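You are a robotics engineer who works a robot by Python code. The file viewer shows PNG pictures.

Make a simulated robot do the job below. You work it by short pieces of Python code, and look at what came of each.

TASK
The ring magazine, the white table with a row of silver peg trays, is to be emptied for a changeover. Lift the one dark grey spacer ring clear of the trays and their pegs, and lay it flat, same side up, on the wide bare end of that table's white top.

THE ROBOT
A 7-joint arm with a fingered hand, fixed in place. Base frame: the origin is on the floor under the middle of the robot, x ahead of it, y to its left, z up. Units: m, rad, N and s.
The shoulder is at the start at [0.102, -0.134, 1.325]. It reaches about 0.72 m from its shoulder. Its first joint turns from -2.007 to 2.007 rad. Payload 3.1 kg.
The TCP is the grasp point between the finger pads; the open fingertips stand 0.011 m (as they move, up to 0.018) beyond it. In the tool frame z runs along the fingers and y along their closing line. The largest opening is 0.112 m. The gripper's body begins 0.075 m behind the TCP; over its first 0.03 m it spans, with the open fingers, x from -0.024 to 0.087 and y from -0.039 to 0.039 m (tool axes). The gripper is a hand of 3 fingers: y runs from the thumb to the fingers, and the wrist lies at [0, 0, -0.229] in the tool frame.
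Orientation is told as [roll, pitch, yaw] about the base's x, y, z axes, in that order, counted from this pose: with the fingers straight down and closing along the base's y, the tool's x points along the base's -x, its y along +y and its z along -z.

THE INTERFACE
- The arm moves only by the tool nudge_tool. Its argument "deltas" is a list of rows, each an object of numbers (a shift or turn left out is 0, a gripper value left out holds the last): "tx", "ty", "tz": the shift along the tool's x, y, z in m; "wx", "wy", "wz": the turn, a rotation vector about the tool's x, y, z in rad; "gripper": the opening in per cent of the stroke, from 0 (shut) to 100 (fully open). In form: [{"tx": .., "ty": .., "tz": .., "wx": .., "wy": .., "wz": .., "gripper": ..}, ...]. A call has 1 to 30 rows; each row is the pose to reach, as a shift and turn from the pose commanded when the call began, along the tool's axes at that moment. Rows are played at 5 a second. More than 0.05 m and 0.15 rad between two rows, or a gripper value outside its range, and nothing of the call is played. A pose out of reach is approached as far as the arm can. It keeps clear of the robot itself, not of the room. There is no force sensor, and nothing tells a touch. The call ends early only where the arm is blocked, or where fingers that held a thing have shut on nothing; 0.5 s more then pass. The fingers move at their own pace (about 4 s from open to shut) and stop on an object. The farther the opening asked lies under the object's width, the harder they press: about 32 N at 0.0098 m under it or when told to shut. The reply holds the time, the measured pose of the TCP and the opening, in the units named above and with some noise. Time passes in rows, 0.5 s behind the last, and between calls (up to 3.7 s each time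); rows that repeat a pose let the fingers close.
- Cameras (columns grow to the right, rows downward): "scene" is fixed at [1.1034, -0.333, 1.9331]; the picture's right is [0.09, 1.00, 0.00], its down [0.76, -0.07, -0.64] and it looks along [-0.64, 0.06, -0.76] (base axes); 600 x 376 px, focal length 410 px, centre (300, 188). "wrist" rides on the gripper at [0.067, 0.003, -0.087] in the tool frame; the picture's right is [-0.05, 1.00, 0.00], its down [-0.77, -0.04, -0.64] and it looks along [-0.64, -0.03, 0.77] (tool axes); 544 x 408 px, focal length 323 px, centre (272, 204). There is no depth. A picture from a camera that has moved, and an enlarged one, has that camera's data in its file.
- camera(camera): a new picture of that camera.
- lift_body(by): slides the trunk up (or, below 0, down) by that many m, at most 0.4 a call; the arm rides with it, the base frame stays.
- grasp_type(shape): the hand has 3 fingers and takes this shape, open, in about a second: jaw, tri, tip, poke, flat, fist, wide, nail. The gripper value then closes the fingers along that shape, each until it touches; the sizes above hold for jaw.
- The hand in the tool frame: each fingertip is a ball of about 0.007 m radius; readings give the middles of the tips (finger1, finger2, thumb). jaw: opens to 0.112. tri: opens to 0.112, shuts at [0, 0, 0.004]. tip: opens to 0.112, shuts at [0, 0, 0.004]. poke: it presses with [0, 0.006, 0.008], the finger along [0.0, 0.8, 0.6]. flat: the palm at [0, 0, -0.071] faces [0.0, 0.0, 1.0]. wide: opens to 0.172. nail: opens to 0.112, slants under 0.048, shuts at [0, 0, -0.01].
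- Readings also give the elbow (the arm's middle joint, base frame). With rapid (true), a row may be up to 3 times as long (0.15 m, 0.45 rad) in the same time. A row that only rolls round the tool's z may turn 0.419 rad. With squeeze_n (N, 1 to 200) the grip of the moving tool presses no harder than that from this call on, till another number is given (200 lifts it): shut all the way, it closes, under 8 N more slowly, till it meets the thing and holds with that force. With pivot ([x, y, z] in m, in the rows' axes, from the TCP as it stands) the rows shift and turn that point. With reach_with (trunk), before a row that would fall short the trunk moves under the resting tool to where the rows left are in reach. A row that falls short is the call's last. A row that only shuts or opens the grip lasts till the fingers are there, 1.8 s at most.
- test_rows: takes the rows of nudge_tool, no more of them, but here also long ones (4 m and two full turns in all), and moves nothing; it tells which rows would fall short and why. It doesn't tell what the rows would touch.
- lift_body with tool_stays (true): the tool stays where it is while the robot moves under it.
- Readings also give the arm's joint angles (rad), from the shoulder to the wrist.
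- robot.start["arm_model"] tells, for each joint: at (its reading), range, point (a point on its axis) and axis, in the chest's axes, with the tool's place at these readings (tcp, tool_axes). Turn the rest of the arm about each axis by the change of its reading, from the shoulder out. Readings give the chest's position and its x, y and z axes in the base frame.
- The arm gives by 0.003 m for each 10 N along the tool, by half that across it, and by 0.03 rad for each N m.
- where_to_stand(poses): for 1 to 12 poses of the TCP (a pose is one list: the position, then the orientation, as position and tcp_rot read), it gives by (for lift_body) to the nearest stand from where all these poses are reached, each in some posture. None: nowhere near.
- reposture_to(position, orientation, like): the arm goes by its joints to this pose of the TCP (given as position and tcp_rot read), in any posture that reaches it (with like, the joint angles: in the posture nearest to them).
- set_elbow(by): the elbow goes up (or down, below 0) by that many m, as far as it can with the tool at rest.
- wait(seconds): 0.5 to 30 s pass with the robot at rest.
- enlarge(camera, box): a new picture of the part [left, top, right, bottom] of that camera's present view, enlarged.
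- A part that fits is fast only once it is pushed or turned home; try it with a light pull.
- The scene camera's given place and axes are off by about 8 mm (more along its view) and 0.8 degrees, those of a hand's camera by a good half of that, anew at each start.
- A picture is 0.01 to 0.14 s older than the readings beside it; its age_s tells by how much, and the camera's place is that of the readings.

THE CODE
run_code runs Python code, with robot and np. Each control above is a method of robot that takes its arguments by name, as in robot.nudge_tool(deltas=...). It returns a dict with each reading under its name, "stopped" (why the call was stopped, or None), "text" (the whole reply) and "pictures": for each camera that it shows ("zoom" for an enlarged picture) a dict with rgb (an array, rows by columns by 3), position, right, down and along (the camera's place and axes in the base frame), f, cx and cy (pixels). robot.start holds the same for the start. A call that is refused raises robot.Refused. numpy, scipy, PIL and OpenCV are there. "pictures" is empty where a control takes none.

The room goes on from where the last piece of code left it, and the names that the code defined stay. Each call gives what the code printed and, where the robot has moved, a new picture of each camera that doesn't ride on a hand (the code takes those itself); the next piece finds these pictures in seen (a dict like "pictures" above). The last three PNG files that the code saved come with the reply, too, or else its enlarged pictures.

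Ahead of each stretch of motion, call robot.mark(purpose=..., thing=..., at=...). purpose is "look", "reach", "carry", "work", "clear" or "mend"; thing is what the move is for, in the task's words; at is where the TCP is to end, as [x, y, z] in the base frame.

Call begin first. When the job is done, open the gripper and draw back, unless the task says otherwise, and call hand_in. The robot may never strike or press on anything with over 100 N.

Request:
begin()

```text
The code runs in /workdir/runs/start0.
time: 0.0
position: [0.3609, -0.2076, 1.3867]
tcp_rot: [0.0, -0.001, 0.0]
grip_width: 0.1123
shape: jaw
fingertips: [[0.0103, 0.062, 0.0051], [-0.0105, 0.0614, 0.005], [0.0003, -0.0629, 0.0033]]
joint angles: [1.267, -0.991, 0.037, 1.517, 0.0, 1.587, -1.845]
elbow: [0.1446, -0.1442, 1.5782]
trunk travel left (down, up): [-0.922, 0.068]
chest position: [0.0012, -0.0002, 1.3448]
chest axes: [[1.0, 0.0002, -0.0003], [-0.0002, 1.0, 0.0005], [0.0003, -0.0005, 1.0]]
at 0 s; pictures: scene
```

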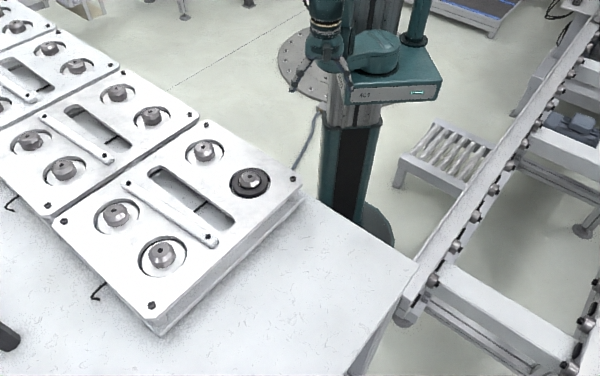

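```python
print({k:v for k,v in robot.start.items() if k not in('pictures','text')})
from PIL import Image
p=robot.start['pictures']['scene']; print({k:v for k,v in p.items() if k!='rgb'})
r=robot.enlarge(camera='scene',box=[200,140,300,215]); z1=r['pictures']['zoom']; print({k:v for k,v in z1.items() if k!='rgb'}, z1['rgb'].shape)
Image.fromarray(z1['rgb']).save('z1.png')
r=robot.camera(camera='wrist'); w0=r['pictures']['wrist']; print({k:v for k,v in w0.items() if k!='rgb'})
Image.fromarray(w0['rgb']).save('w0.png')
Image.fromarray(p['rgb']).resize((1500,940),Image.LANCZOS).save('s0.png')
```

```text
{'stopped': None, 'time': 0.0, 'position': [0.3609, -0.2076, 1.3867], 'tcp_rot': [0.0, -0.001, 0.0], 'grip_width': 0.1123, 'shape': 'jaw', 'fingertips': [[0.0103, 0.062, 0.0051], [-0.0105, 0.0614, 0.005], [0.0003, -0.0629, 0.0033]], 'joint angles': [1.267, -0.991, 0.037, 1.517, 0.0, 1.587, -1.845], 'elbow': [0.1446, -0.1442, 1.5782], 'trunk travel left (down, up)': [-0.922, 0.068], 'chest position': [0.0012, -0.0002, 1.3448], 'chest axes': [[1.0, 0.0002, -0.0003], [-0.0002, 1.0, 0.0005], [0.0003, -0.0005, 1.0]], 'arm_model': {'at': [1.26624, -0.99135, 0.03752, 1.51739, 0.0, 1.5865, -1.84534], 'range': [[-1.95477, 1.95477], [-2.35619, 2.35619], [-0.31416, 2.70526], [0.03491, 2.56563], [-2.86234, 2.86234], [-2.00713, 2.00713], [-3.00197, 3.00197]], 'point': [[0.0596, 0.0007, -0.0999], [0.1015, -0.1328, -0.0198], [0.1015, -0.1328, 0.0002], [0.1421, -0.1442, 0.2343], [0.2115, -0.1637, 0.2689], [0.3602, -0.2057, 0.2715], [0.3602, -0.2057, 0.2015]], 'axis': [[0.0003, -0.0005, -1.0], [0.0003, -0.0005, -1.0], [0.2716, 0.9624, -0.0004], [0.2716, 0.9624, -0.0004], [0.9623, -0.2715, 0.0165], [0.2716, 0.9624, -0.0004], [0.0006, -0.0006, -1.0]], 'slides': [False, False, False, False,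 False, False, False], 'tcp': [0.3603, -0.2058, 0.0427], 'tool_axes': [[-1.0, 0.0005, -0.0006], [0.0005, 1.0, -0.0006], [0.0006, -0.0006, -1.0]]}}
{'position': array([ 1.1034, -0.333 ,  1.9331]), 'right': array([0.09  , 0.9959, 0.    ]), 'down': array([ 0.7617, -0.0689, -0.6442]), 'along': array([-0.6416,  0.058 , -0.7648]), 'f': 410.1, 'cx': 300.0, 'cy': 188.0, 'age_s': 0.06}
{'position': array([ 1.1034, -0.333 ,  1.9331]), 'right': array([0.09  , 0.9959, 0.    ]), 'down': array([ 0.7617, -0.0689, -0.6442]), 'along': array([-0.6416,  0.058 , -0.7648]), 'f': 2055.9, 'cx': 550.7, 'cy': 240.6, 'age_s': 0.06} (376, 600, 3)
{'position': array([ 0.2954, -0.2053,  1.4745]), 'right': array([4.700e-02, 9.989e-01, 6.000e-04]), 'down': array([ 0.7723, -0.0368,  0.6341]), 'along': array([ 0.6335, -0.0293, -0.7732]), 'f': 323.4, 'cx': 272.0, 'cy': 204.0, 'age_s': 0.034}
at 0 s; pictures: z1.png, w0.png, s0.png
```

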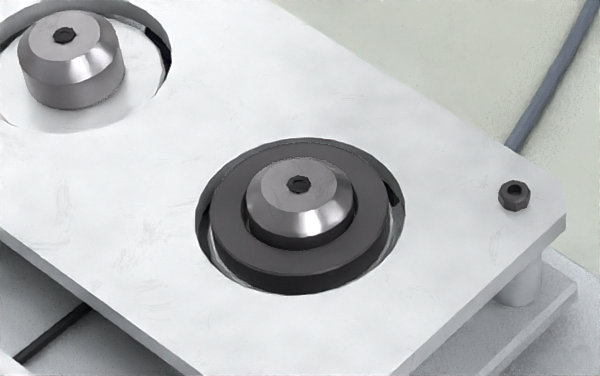

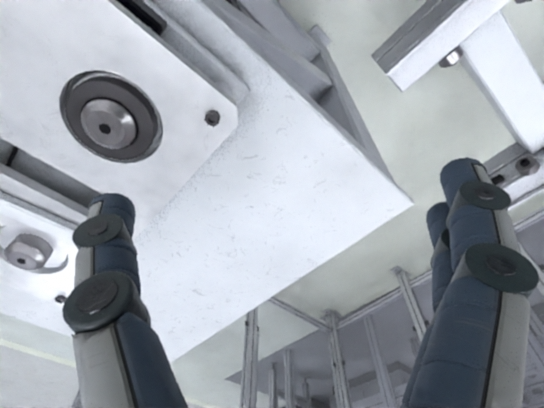

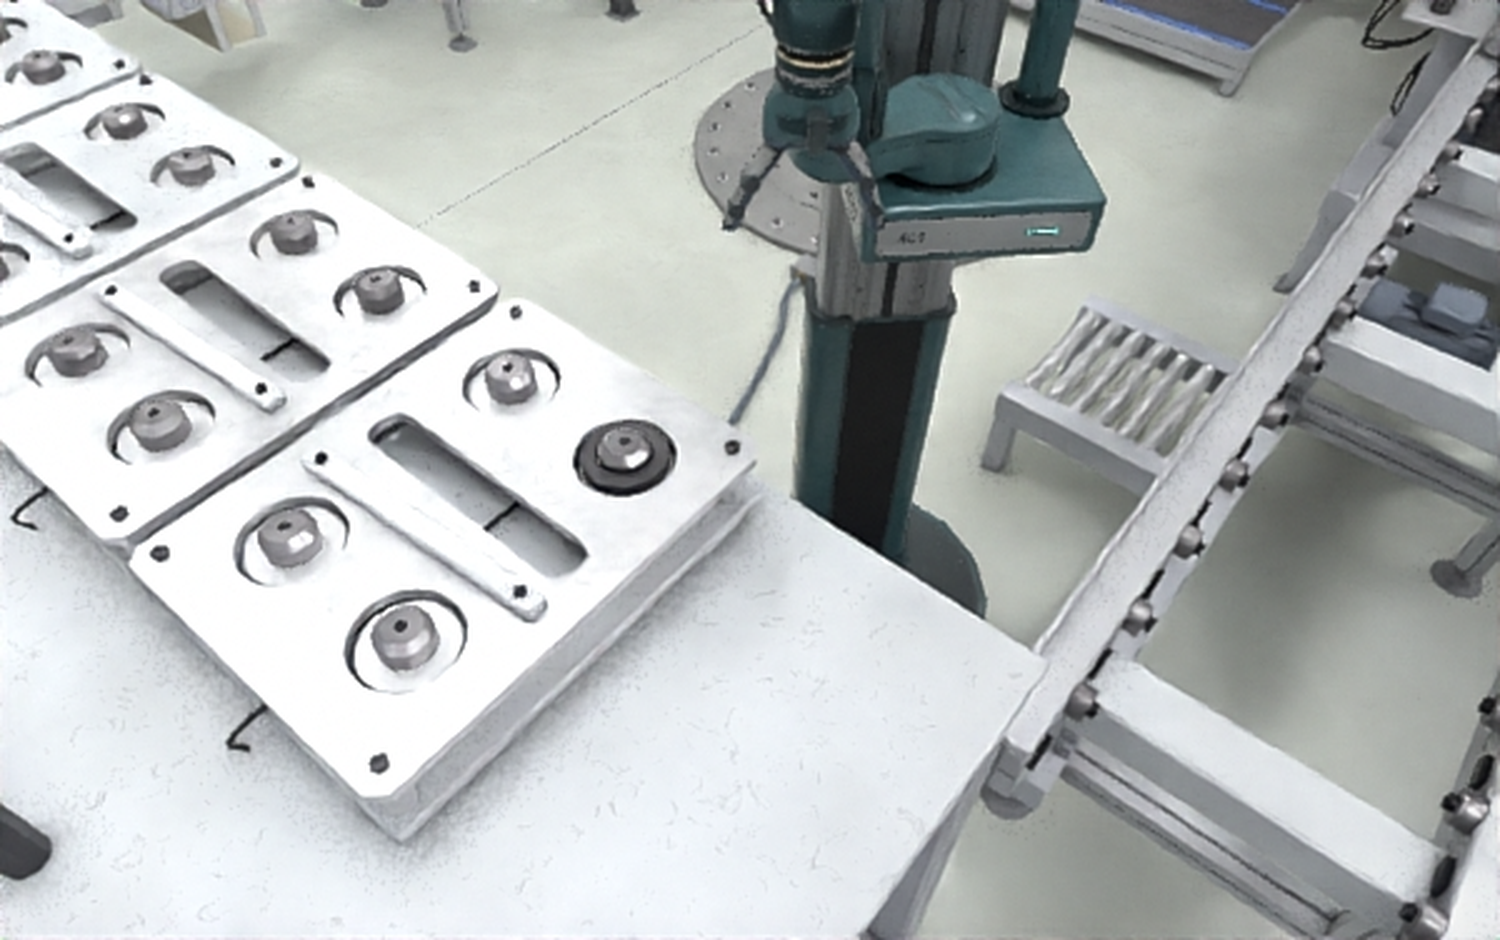

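```python
def zoom(cam,box,name):
    z=robot.enlarge(camera=cam,box=box)['pictures']['zoom']; 
    im=Image.fromarray(z['rgb']); im.resize((im.width*2,im.height*2),Image.BICUBIC).save(name); print(name,z['rgb'].shape,z['f'],z['cx'],z['cy']); return z
zw=zoom('wrist',[40,60,180,165],'zw.png')
zw2=zoom('wrist',[140,0,420,210],'zw2.png')
zs=zoom('scene',[215,160,285,204],'zs.png')
```

```text
zw.png (408, 544, 3) 1256.8 901.5 559.5
zw2.png (408, 544, 3) 628.4 256.5 396.3
zs.png (376, 600, 3) 3504.3 727.3 239.3
at 0 s; pictures: zw.png, zw2.png, zs.png
```

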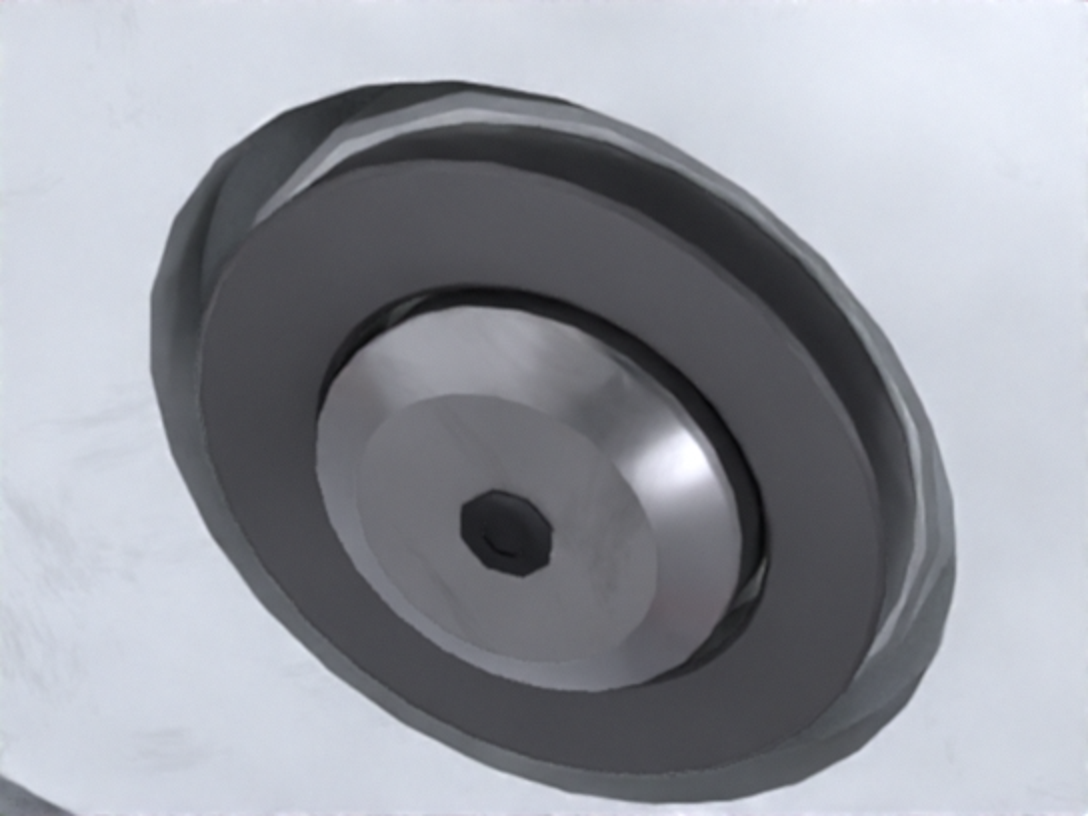

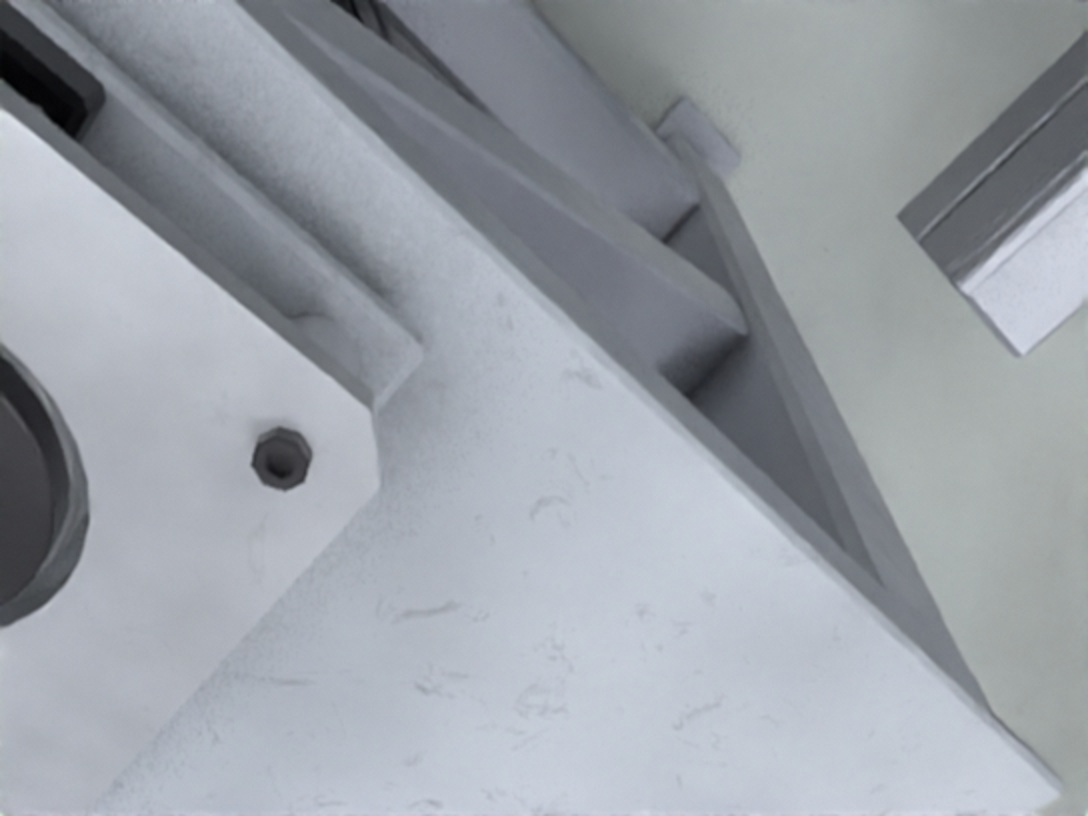

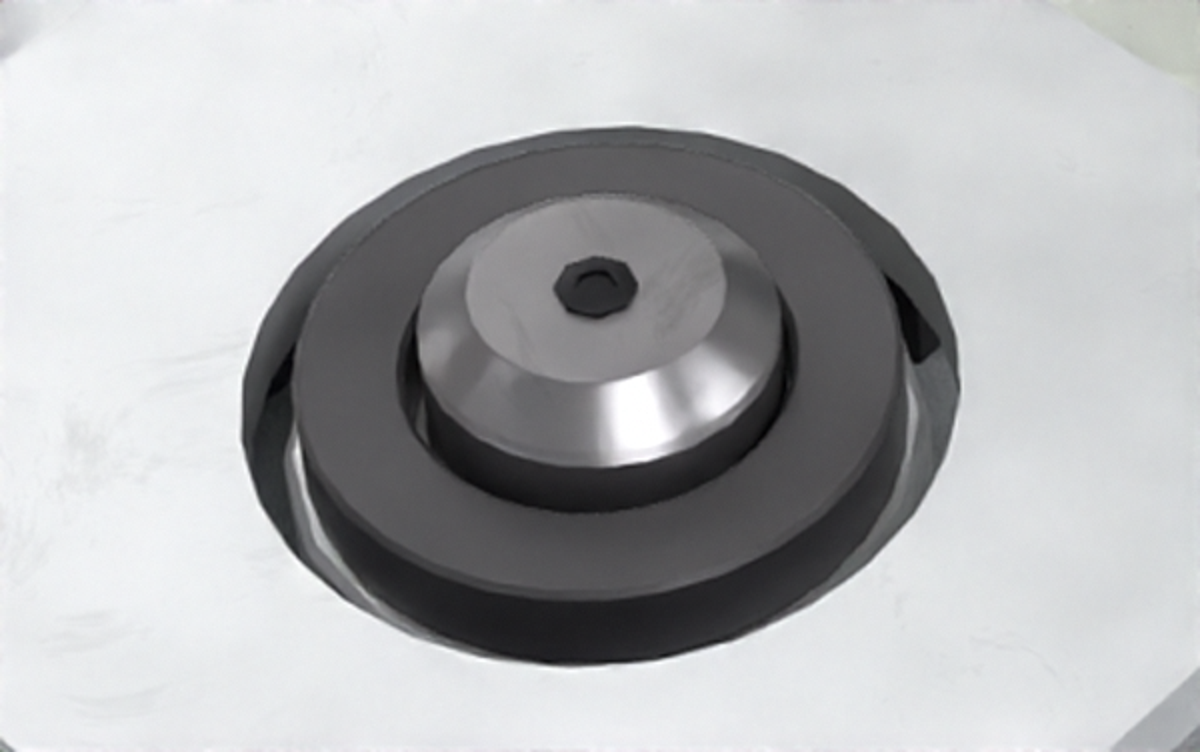

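```python
def ray(p,u,v):
    d=p['along']+p['right']*(u-p['cx'])/p['f']+p['down']*(v-p['cy'])/p['f']; return np.array(p['position']),d/np.linalg.norm(d)
def proj(p,X):
    d=np.atleast_2d(X)-p['position']; z=d@p['along']; return np.c_[p['cx']+p['f']*(d@p['right'])/z,p['cy']+p['f']*(d@p['down'])/z]
def tri(*rs):
    A=sum(np.eye(3)-np.outer(d,d) for o,d in rs); b=sum((np.eye(3)-np.outer(d,d))@o for o,d in rs); X=np.linalg.solve(A,b)
    return X.round(4),[round(float(np.linalg.norm(np.cross(X-o,d))),4) for o,d in rs]
def onz(p,u,v,z):
    o,d=ray(p,u,v); return o+d*(z-o[2])/d[2]
s0=robot.start['pictures']['scene']
print('peg bolt',tri(ray(zs,298,140),ray(zw,252,269)))
print('corner bolt',tri(ray(z1,514,190),ray(zw2,141,232)))
zs2=zoom('scene',[280,170,430,280],'zs2.png')
print('table corner',tri(ray(s0,418,265),ray(zw2,531,396)))
import cv2
def enh(p,name,lo=20,hi=140,s=2):
    a=np.clip((p['rgb'].astype(float)-lo)/(hi-lo),0,1)*255; im=Image.fromarray(a.astype('uint8')); im.resize((im.width*s,im.height*s),Image.BICUBIC).save(name)
enh(zs,'e1.png');enh(zw,'e2.png')
```

```text
peg bolt (array([ 0.431 , -0.3867,  1.1817]), [0.0097, 0.0097])
corner bolt (array([ 0.4314, -0.281 ,  1.1695]), [0.0096, 0.0096])
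zs2.png (376, 600, 3) 1401.7 112.0 61.5
table corner (array([6.3840e-01, 2.0000e-04, 1.0665e+00]), [0.0083, 0.0083])
at 0 s; pictures: zs2.png, e1.png, e2.png
```

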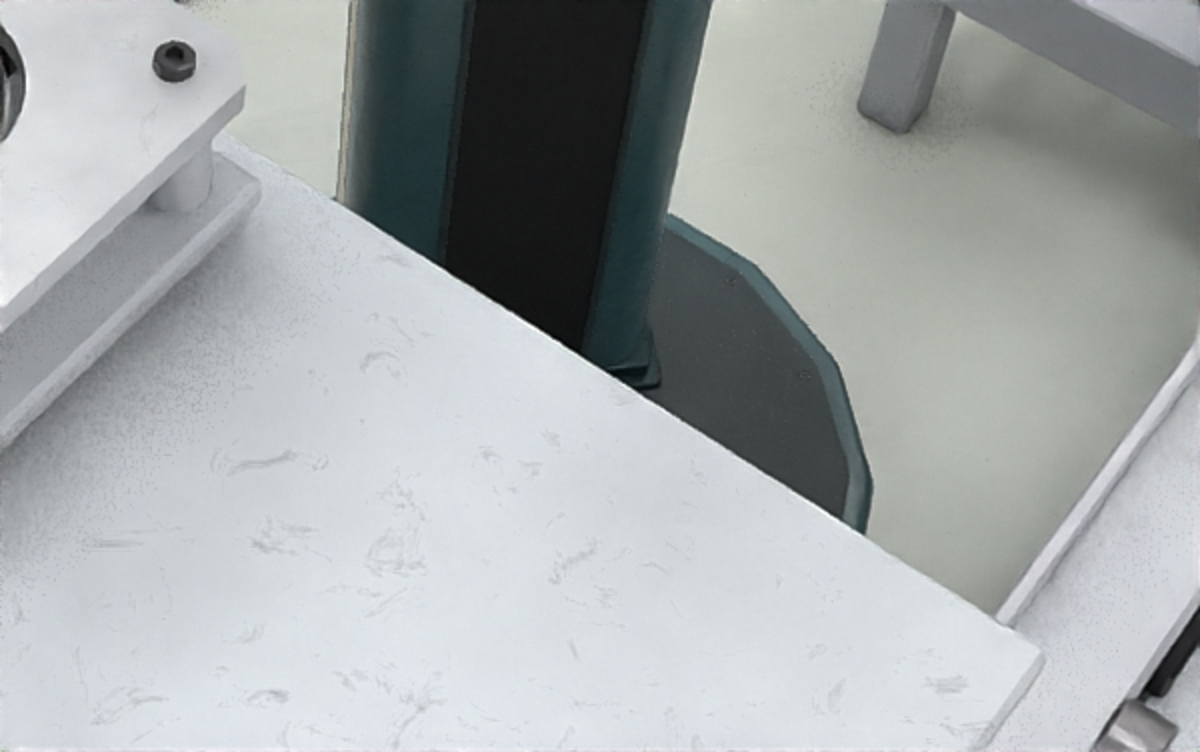

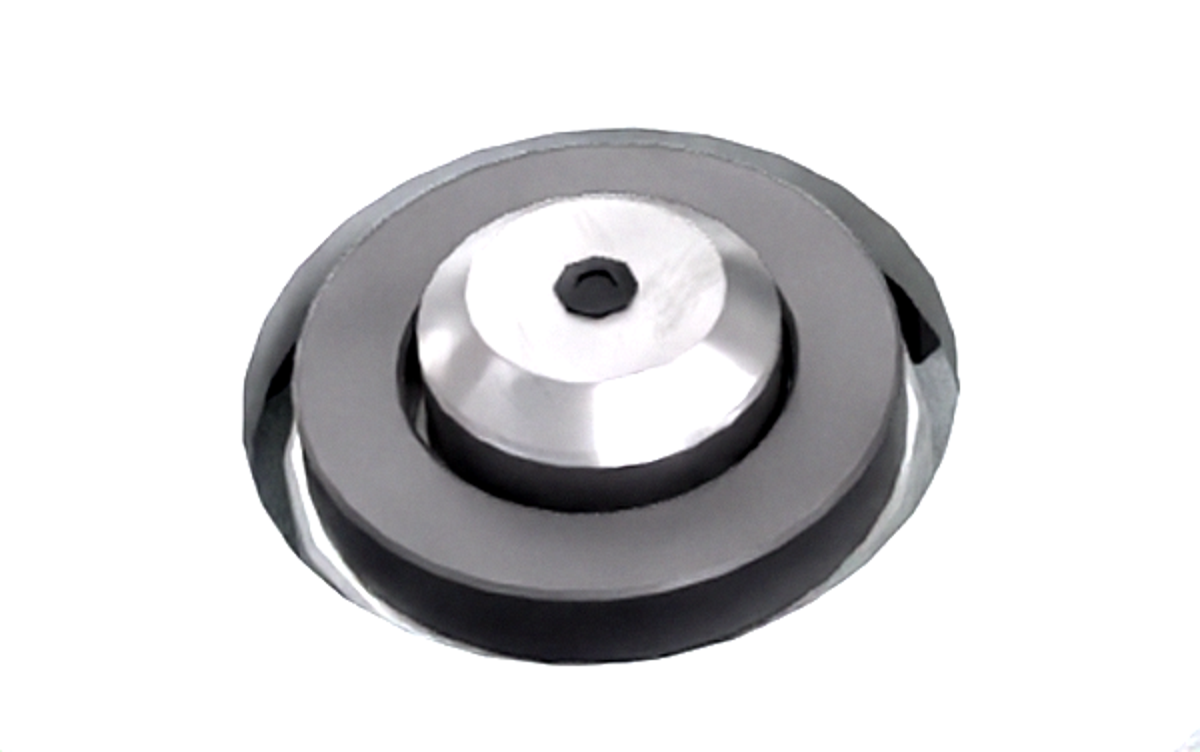

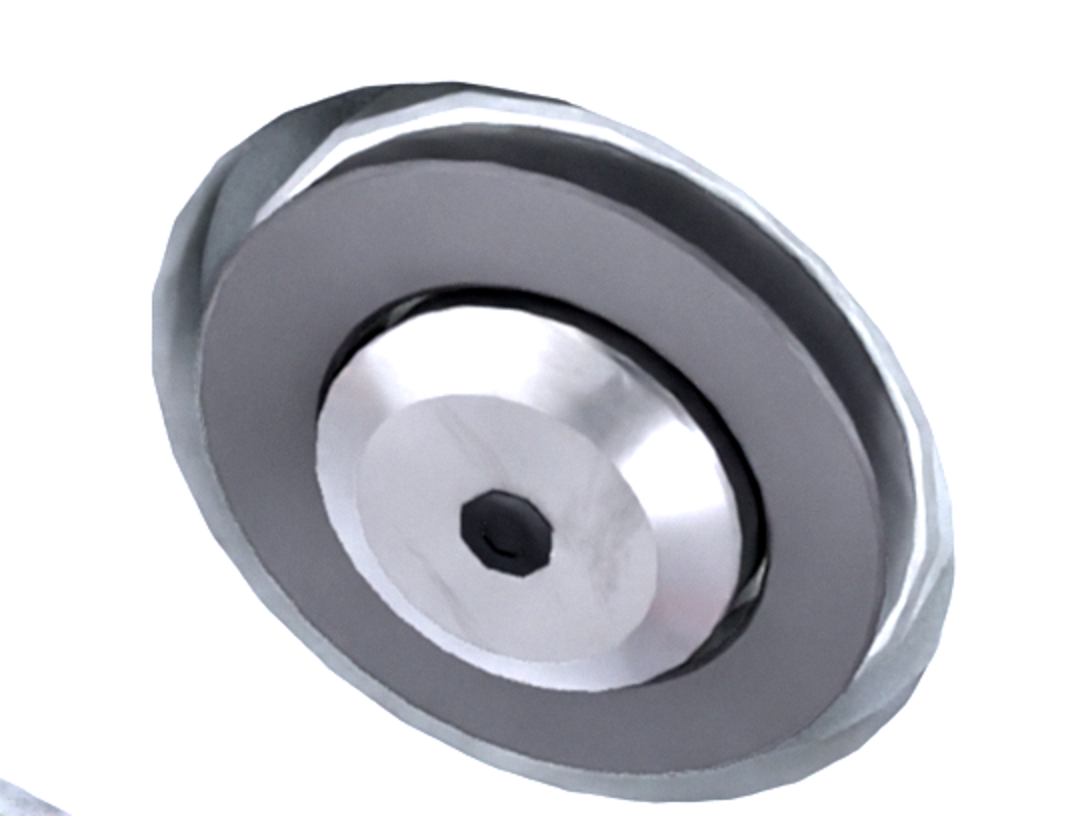

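```python
from scipy.optimize import least_squares
from scipy.spatial.transform import Rotation as Rot
S={'hole':[(243,440),(244,380),(262,320),(296,266),(345,218),(405,180),(474,150),(552,132),(632,127),(710,134),(783,155),(847,188),(898,230),(935,280),(955,335),(958,393),(945,455),(914,514),(865,567),(656,659),(570,666),(485,658),(296,555),(260,500)],
 'outer':[(298,390),(310,312),(345,255),(390,215),(460,173),(540,149),(610,143),(700,153),(770,179),(830,219),(880,282),(897,355),(888,425),(850,485),(790,540),(700,579),(600,593),(500,585),(420,557),(350,507),(310,450)],
 'inner':[(396,375),(404,330),(408,420),(440,461),(500,497),(590,514),(680,498),(745,458),(788,400),(799,355),(792,312)],
 'pegtop':[(466,295),(480,250),(530,208),(600,193),(670,208),(712,243),(725,285),(710,330),(660,368),(590,382),(520,368),(480,335)],
 'pegsh':[(417,340),(430,394),(470,436),(530,460),(590,467),(660,459),(720,431),(765,384),(781,325)],
 'bottom':[(307,492),(330,540),(380,598),(450,642),(850,564),(885,510),(903,455)]}
Wp={'hole':[(152,372),(152,292),(175,217),(219,156),(284,112),(365,86),(456,82),(556,99),(955,570),(942,644),(908,708),(858,755),(798,784),(730,799),(655,801),(578,793),(500,772),(420,733),(272,603),(177,455)],
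 'outer':[(201,380),(210,295),(250,232),(320,183),(420,162),(520,172),(620,208),(700,262),(780,333),(840,425),(875,510),(882,590),(862,670),(820,720),(760,754),(650,774),(550,761),(450,724),(350,655),(270,568),(215,465)],
 'inner':[(322,388),(345,338),(400,298),(470,285),(560,300),(640,340),(710,400),(750,465),(767,540),(758,600),(720,655),(670,681)],
 'pegtop':[(357,490),(372,437),(420,402),(475,394),(540,410),(600,448),(642,500),(657,560),(645,612),(605,650),(545,662),(470,643),(410,600),(370,545)],
 'pegsh':[(316,450),(330,385),(375,338),(440,309),(500,307),(570,326),(640,368),(700,430),(735,500),(740,570),(722,625),(670,675),(590,691),(500,677),(420,633),(350,560)],
 'bottom':[(340,163),(400,135),(480,123),(560,132),(640,158),(720,204),(800,274),(860,352),(900,430),(914,500),(905,570)]}
def fitview(p,pts,zref):
    names=list(pts)
    def res(x):
        out=[]
        for i,n in enumerate(names):
            r,dz=x[2+2*i],x[3+2*i]
            for u,v in pts[n]:
                out.append(np.linalg.norm(onz(p,u/2,v/2,zref+dz)[:2]-x[:2])-r)
        out.append(x[3]*10)
        return np.array(out)
    f=least_squares(res,[0.43,-0.387]+[0.04,0]*len(names))
    print(f.x[:2].round(4),{n:(round(f.x[2+2*i],4),round(f.x[3+2*i],4)) for i,n in enumerate(names)},f.fun.std())
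fitview(zs,S,1.162);fitview(zw,Wp,1.162)
zf=zoom('scene',[280,45,370,101],'zf.png')
zf1=zoom('wrist',[50,170,186,272],'zf1.png')
zf2=zoom('wrist',[400,145,536,247],'zf2.png')
st=robot.start
def Rtool(rpy): return Rot.from_euler('xyz',rpy).as_matrix()@np.diag([-1,1,-1.])
tips=np.array(st['position'])+np.array(st['fingertips'])@Rtool(st['tcp_rot']).T
print(proj(zf,tips)*2,proj(zf1,tips)*2,proj(zf2,tips)*2)
```

```text
[ 0.428  -0.3963] {'hole': (np.float64(0.052), np.float64(0.0)), 'outer': (np.float64(0.0435), np.float64(0.0054)), 'inner': (np.float64(0.029), np.float64(0.0062)), 'pegtop': (np.float64(0.0184), np.float64(0.0217)), 'pegsh': (np.float64(0.0261), np.float64(0.0122)), 'bottom': (np.float64(0.0441), np.float64(-0.0099))} 0.0005277342438978971
[ 0.4332 -0.3763] {'hole': (np.float64(0.0509), np.float64(0.0)), 'outer': (np.float64(0.0426), np.float64(0.0055)), 'inner': (np.float64(0.0283), np.float64(0.0065)), 'pegtop': (np.float64(0.0185), np.float64(0.0173)), 'pegsh': (np.float64(0.0268), np.float64(0.0105)), 'bottom': (np.float64(0.0431), np.float64(-0.0075))} 0.0004329560518864295
zf.png (376, 600, 3) 2733.9 133.3 954.7
zf1.png (408, 544, 3) 1293.7 888.0 136.0
zf2.png (408, 544, 3) 1293.7 -512.0 236.0
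[[976.48631817 529.79992101]
 [994.81105957 604.99722111]
 [238.62424    598.1590831 ]] [[3307.17032475 -183.02921404]
 [3145.6905217   221.32943145]
 [ 361.85595004  157.9269104 ]] [[  507.17032475    16.97078596]
 [  345.6905217    421.32943145]
 [-2438.14404996   357.9269104 ]]
at 0 s; pictures: zf.png, zf1.png, zf2.png
```

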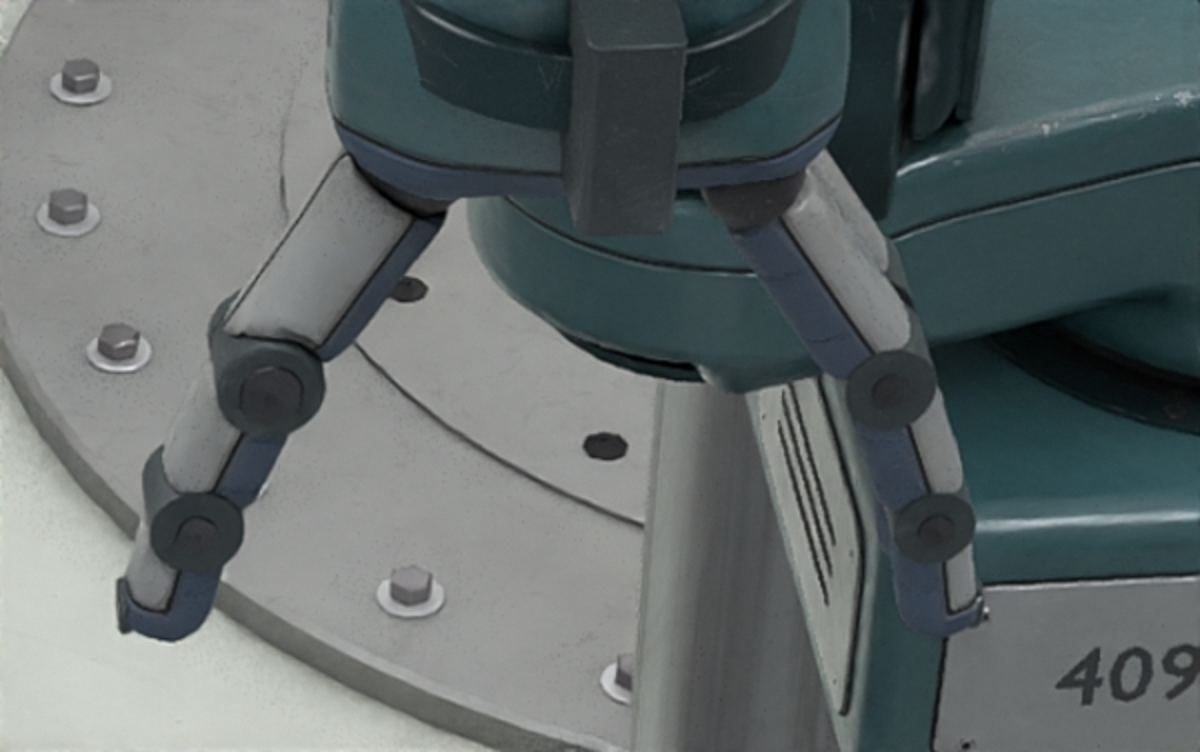

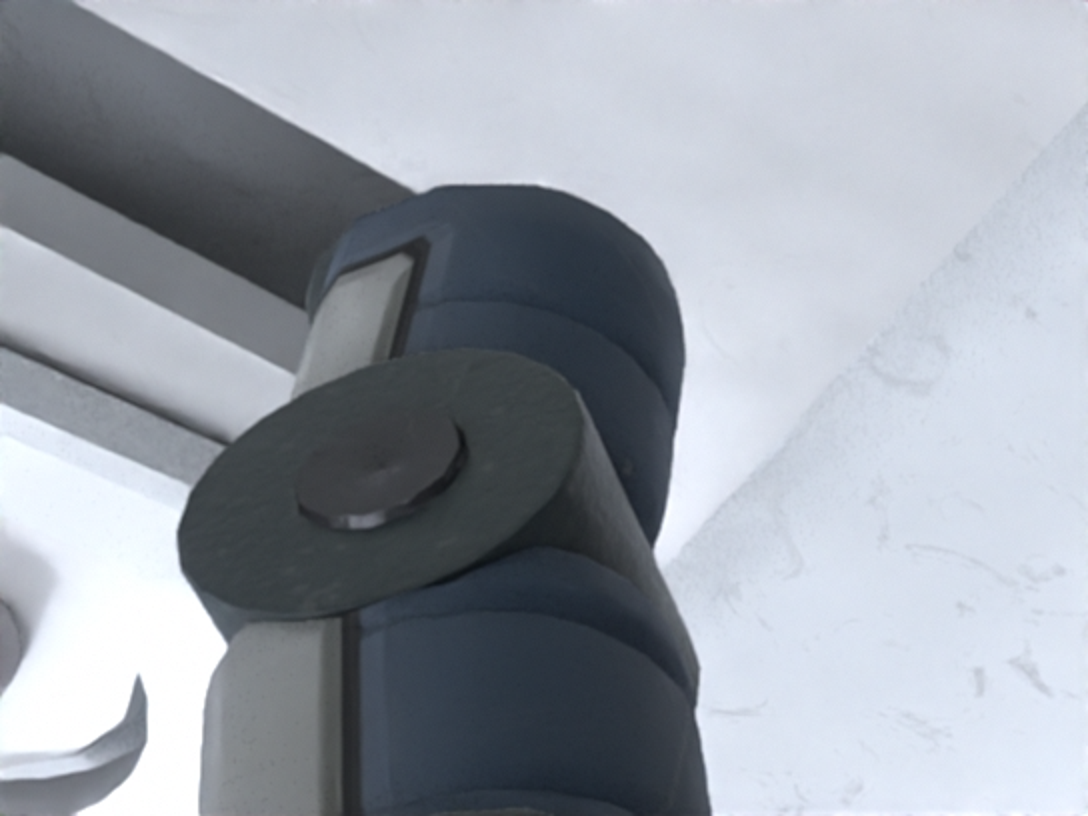

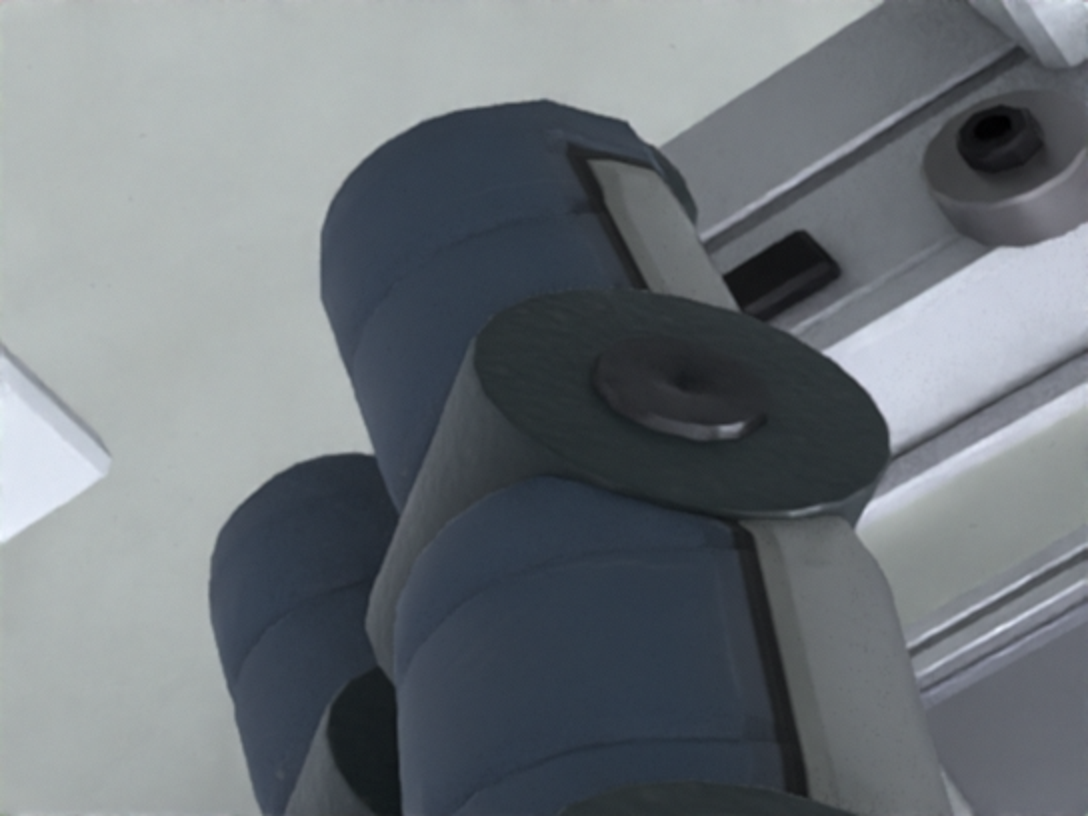

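```python
def corr(p,kind,x):
    # x: 6 offsets in camera axes (right,down,along shift; rotvec)
    R=np.c_[p['right'],p['down'],p['along']]; q=dict(p)
    o=x[:6] if kind=='s' else x[6:12]
    q['position']=p['position']+R@o[:3]; R2=R@Rot.from_rotvec(o[3:]).as_matrix()
    q['right'],q['down'],q['along']=R2.T; return q
def avg(n=12):
    rs=[robot.camera(camera='wrist') for _ in range(n)]
    out={k:np.mean([r[k] for r in rs],0) for k in('position','tcp_rot','fingertips','grip_width') if k in rs[0]}
    out['cam']={k:np.mean([r['pictures']['wrist'][k] for r in rs],0) for k in('position','right','down','along')}
    out['sd']=np.std([r['pictures']['wrist']['position'] for r in rs],0)
    out['pic']={**rs[-1]['pictures']['wrist'],**out['cam']}
    return out
a0=avg(); print({k:v for k,v in a0.items() if k!='pic'})
for p in (zw,zw2,zf1,zf2,w0): p.update(a0['cam'])
tips0=a0['position']+a0['fingertips']@Rtool(a0['tcp_rot']).T if 'position' in a0 else tips
pairs=[((262,463),(428,610)),((378,357),(548,503)),((265,545),(428,688)),((115,543),(280,681)),((575,560),(697,712)),((488,455),(643,611)),((550,438),(708,598)),((574,650),(678,781)),((270,695),(425,803)),((1044,657),(1062,793))]
known=[(zf,'s',tips0[2],(170,600),6),(zf,'s',tips0[1],(938,597),6),(zf1,'w',tips0[2],(510,350),30),(zf2,'w',tips0[0],(495,275),30),(zf2,'w',tips0[1],(365,605),30)]
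circ=[(zs,'s',S,3),(zw,'w',Wp,3)]
names=['hole','outer','inner','pegtop','pegsh','bottom']
bolt=[(zs2,'s',(175,56)),(zw2,'w',(281,466))]
def resid(x):
    out=list(x[:12]/np.array([.008,.008,.014,.014,.014,.014,.005,.005,.008,.008,.008,.008]))
    c=x[12:14]; zt=x[14]; B=x[15:18]; cr=x[18:30].reshape(6,2); P=x[30:].reshape(-1,2)
    for p,k,X,uv,s in known: out+=list((proj(corr(p,k,x),X)[0]*2-uv)/s)
    for p,k,uv in bolt: out+=list((proj(corr(p,k,x),B)[0]*2-uv)/3)
    q1,q2=corr(zs2,'s',x),corr(zw2,'w',x)
    for (a,b),xy in zip(pairs,P):
        X=np.r_[xy,zt]; out+=list((proj(q1,X)[0]*2-a)/3)+list((proj(q2,X)[0]*2-b)/3)
    for p,k,pts,s in circ:
        q=corr(p,k,x)
        for n,l in pts.items():
            r,z=cr[names.index(n)]
            out+=[(np.linalg.norm(onz(q,u/2,v/2,z)[:2]-c)-r)/0.0004 for u,v in l]
    return np.array(out)
x0=np.r_[np.zeros(12),.431,-.385,1.08,.431,-.281,1.17,.0515,1.162,.043,1.168,.0285,1.168,.0185,1.182,.026,1.173,.043,1.154,np.array([onz(zs2,a[0]/2,a[1]/2,1.08)[:2] for a,b in pairs]).ravel()]
def solve(x0):
    f=least_squares(resid,x0,x_scale=0.01); x=f.x; sd=np.sqrt(np.diag(np.linalg.inv(f.jac.T@f.jac)))
    print('rms',f.fun.std()); print('scene',x[:6].round(4),'wrist',x[6:12].round(4)); print('c,zt',x[12:15].round(4),sd[12:15].round(4)); print('bolt',x[15:18].round(4)); print(dict(zip(names,x[18:30].reshape(6,2).round(4).tolist())),sd[18:20].round(4)); print('tips res',f.fun[12:12+2*len(known)].round(1)); return x
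np.set_printoptions(suppress=True)
X=solve(x0)
sc=corr(s0,'s',X)
for n,uv in dict(corner=(418,265),edge2=(348,375),edge1=(320,201),tray1=(305,198),tray2=(161,336),tgt=(315,285)).items(): print(n,onz(sc,*uv,X[14]).round(3))
```

```text
{'cam': {'position': array([ 0.2954, -0.2053,  1.4745]), 'right': array([4.700e-02, 9.989e-01, 6.000e-04]), 'down': array([ 0.7723, -0.0368,  0.6341]), 'along': array([ 0.6335, -0.0293, -0.7732])}, 'sd': array([5.55111512e-17, 5.55111512e-17, 2.22044605e-16])}
rms 1.3313882295966812
scene [-0.0098  0.0024  0.0423  0.0123  0.0261 -0.0067] wrist [-0.0026 -0.0063 -0.0053  0.0193  0.0042  0.0008]
c,zt [ 0.4179 -0.3752  1.0647] [0.0015 0.0015 0.003 ]
bolt [ 0.4185 -0.2721  1.1683]
{'hole': [0.0503, 1.1612], 'outer': [0.042, 1.1666], 'inner': [0.0279, 1.1674], 'pegtop': [0.018, 1.1807], 'pegsh': [0.026, 1.1729], 'bottom': [0.0424, 1.1526]} [0.0004 0.0021]
tips res [-0.7 -1.7  2.6  1.7 -1.4  0.1 -0.6 -1.3 -1.2 -0. ]
corner [0.62  0.003 1.065]
edge2 [ 0.845 -0.203  1.065]
edge1 [ 0.411 -0.199  1.065]
tray1 [ 0.398 -0.237  1.065]
tray2 [ 0.735 -0.569  1.065]
tgt [ 0.65  -0.243  1.065]
at 0 s; pictures: none, as the robot has not moved
```

```python
grp={'hole':1,'outer':0,'inner':0,'pegtop':2,'pegsh':2,'bottom':0}
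extra=[]  # (index of table point, picture, kind, uv)
def resid(x):
    out=list(x[:12]/np.array([.006,.006,.012,.012,.012,.012,.004,.004,.007,.007,.007,.007]))
    c=x[12:14]; zt=x[14]; B=x[15:18]; cr=x[18:30].reshape(6,2); off=np.r_[0,0,x[30:34]].reshape(3,2); P=x[34:].reshape(-1,2)
    for p,k,X,uv,s in known: out+=list((proj(corr(p,k,x),X)[0]*2-uv)/s)
    for p,k,uv in bolt: out+=list((proj(corr(p,k,x),B)[0]*2-uv)/3)
    q1,q2=corr(zs2,'s',x),corr(zw2,'w',x)
    for (a,b),xy in zip(pairs,P):
        X=np.r_[xy,zt]; out+=list((proj(q1,X)[0]*2-a)/3)+list((proj(q2,X)[0]*2-b)/3)
    for i,p,k,uv in extra: out+=list((proj(corr(p,k,x),np.r_[P[i],zt])[0]*2-uv)/4)
    for p,k,pts,s in circ:
        q=corr(p,k,x)
        for n,l in pts.items():
            r,z=cr[names.index(n)]
            out+=[(np.linalg.norm(onz(q,u/2,v/2,z)[:2]-c-off[grp[n]])-r)/0.0005 for u,v in l]
    out+=list(x[30:34]/0.003)
    return np.array(out)
X=solve(np.r_[x0[:30],np.zeros(4),x0[30:]]); print(X[30:34].round(4))
sc=corr(s0,'s',X)
for n,uv in dict(corner=(418,265),edge2=(348,375),edge1=(320,201),tray1=(305,198),tray2=(161,336),tgt=(315,285)).items(): print(n,onz(sc,*uv,X[14]).round(3))
R0=Rtool([0,0,0])
cmd=np.array(st['position'])
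def rows_for(pts,grips=None,frm=None):
    frm=cmd if frm is None else frm; out=[]
    for i,p in enumerate(pts):
        d=R0.T@(np.array(p)-frm); r=dict(tx=float(d[0]),ty=float(d[1]),tz=float(d[2]))
        if grips is not None: r['gripper']=float(grips[i])
        out.append(r)
    return out
print(robot.test_rows(deltas=rows_for([[.427,-.382,1.24],[.427,-.382,1.17],[.427,-.382,1.25],[.62,-.22,1.23],[.62,-.22,1.08],[.62,-.22,1.25]]))['text'])
```

```text
rms 0.7383839401104912
scene [-0.0049 -0.0014  0.0193  0.0022  0.0188 -0.0033] wrist [-0.0033 -0.0081 -0.0065  0.0041  0.0012 -0.0032]
c,zt [ 0.4232 -0.3803  1.0611] [0.0015 0.0015 0.0031]
bolt [ 0.4231 -0.2751  1.1656]
{'hole': [0.0513, 1.1591], 'outer': [0.0429, 1.1645], 'inner': [0.0285, 1.1653], 'pegtop': [0.0183, 1.1789], 'pegsh': [0.0267, 1.1715], 'bottom': [0.0433, 1.1503]} [0.0004 0.0022]
tips res [-0.  -1.5  0.4  1.2 -0.1 -0.1 -0.1 -0.9 -0.8  0.1]
[-0.0001  0.0002 -0.0015  0.001 ]
corner [0.631 0.006 1.061]
edge2 [ 0.859 -0.204  1.061]
edge1 [ 0.418 -0.201  1.061]
tray1 [ 0.404 -0.24   1.061]
tray2 [ 0.746 -0.58   1.061]
tgt [ 0.66  -0.245  1.061]
would fall short: row 4, 6 (row 4: the arm is stretched; short by 0.015 m and 0.0 rad; the last pose is in reach with the trunk moved by 0.05 m; with reach_with the robot looks for a place from which the rows are in reach)
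fingertips at the last pose, as now bent (base frame): [[0.61, -0.157, 1.246], [0.63, -0.157, 1.246], [0.62, -0.282, 1.247]]
at 0 s; pictures: scene
```

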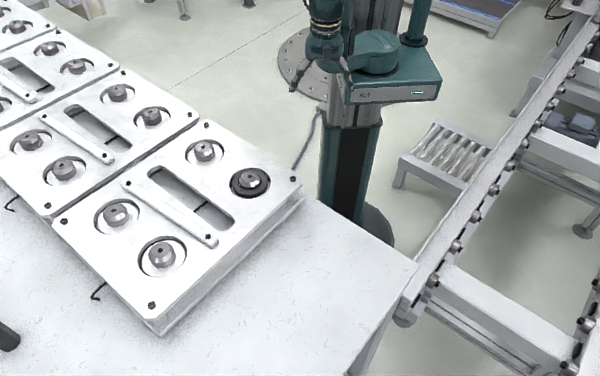

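```python
def smooth(n): 
    t=np.arange(1,n+1)/n; return 3*t**2-2*t**3
def show(r): print({k:r[k] for k in('stopped','time','position','tcp_rot','grip_width','fingertips','joint angles','chest position')})
def go(pts,grips=None,**kw):
    global cmd
    r=robot.nudge_tool(deltas=rows_for(pts,grips),**kw); cmd=np.array(pts[-1],float); show(r); return r
cmd=np.array([0.361,-0.2073,1.387])
tg=np.array([0.4235,-0.381,1.225]); s=smooth(10)
pts=[cmd+(tg-cmd)*np.array([min(1,k*1.06),min(1,k*1.06),k]) for k in s]
robot.mark(purpose='reach',thing='dark grey spacer ring',at=[0.4235,-0.381,1.175])
r1=go(pts,100-13*s)
w1=robot.camera(camera='wrist')['pictures']['wrist']; print(w1['position'],w1['along'],w1['right'])
Image.fromarray(w1['rgb']).resize((1088,816),Image.BICUBIC).save('w1.png')
zs3=zoom('scene',[200,135,300,205],'zs3.png')
```

```text
{'stopped': None, 'time': 3.0, 'position': [0.4232, -0.3798, 1.2242], 'tcp_rot': [0.002, 0.001, 0.0], 'grip_width': 0.0962, 'fingertips': [[0.0101, 0.0556, 0.0045], [-0.0104, 0.0546, 0.0041], [-0.0002, -0.0572, 0.0039]], 'joint angles': [1.274, -0.623, 0.716, 1.208, 0.0, 1.22, -2.22], 'chest position': [0.0012, -0.0021, 1.3456]}
[ 0.3567 -0.3786  1.312 ] [ 0.6353 -0.0282 -0.7718] [0.0467 0.9989 0.0019]
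zs3.png (376, 600, 3) 2202.7 568.6 284.7
at 3 s; pictures: scene, w1.png, zs3.png
```

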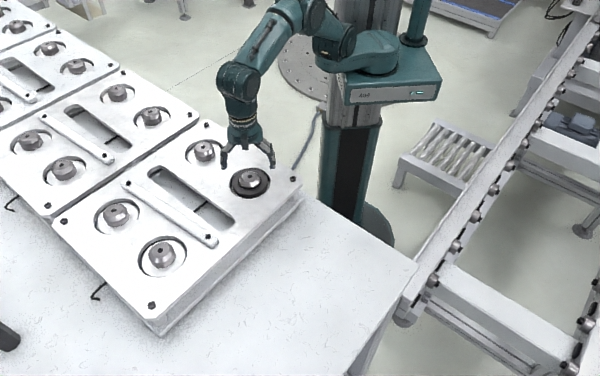

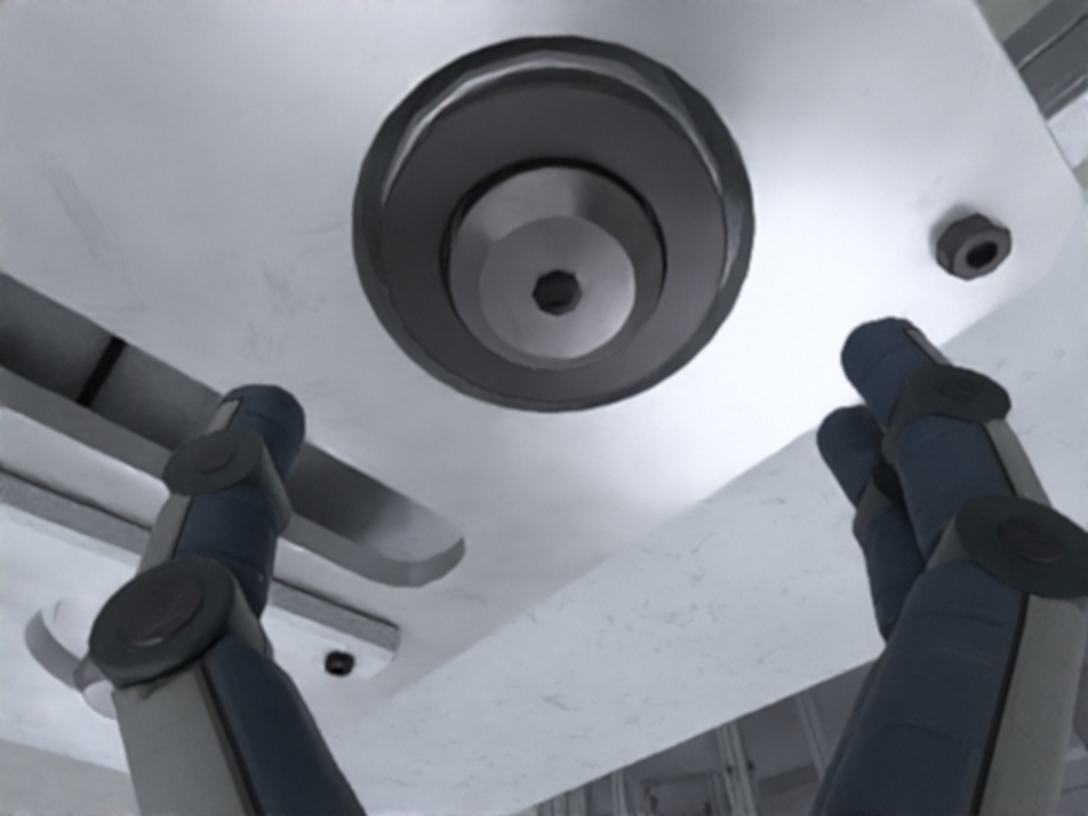

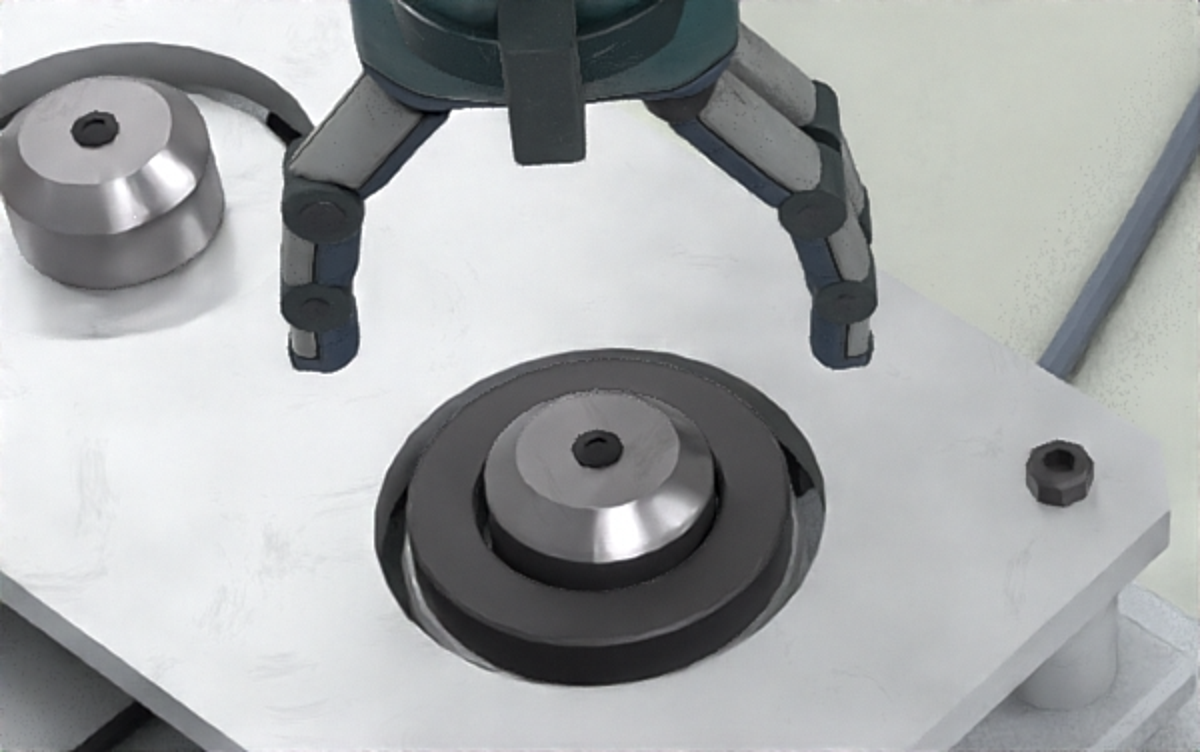

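```python
zw3=robot.enlarge(camera='wrist',box=[140,8,412,212])['pictures']['zoom']; enh(zw3,'zw3.png',10,170)
zw4=robot.enlarge(camera='wrist',box=[240,210,460,375])['pictures']['zoom']; enh(zw4,'zw4.png',150,240)
enh(zs2,'zs2e.png',170,245)
```

```text
at 3 s; pictures: zw3.png, zw4.png, zs2e.png
```

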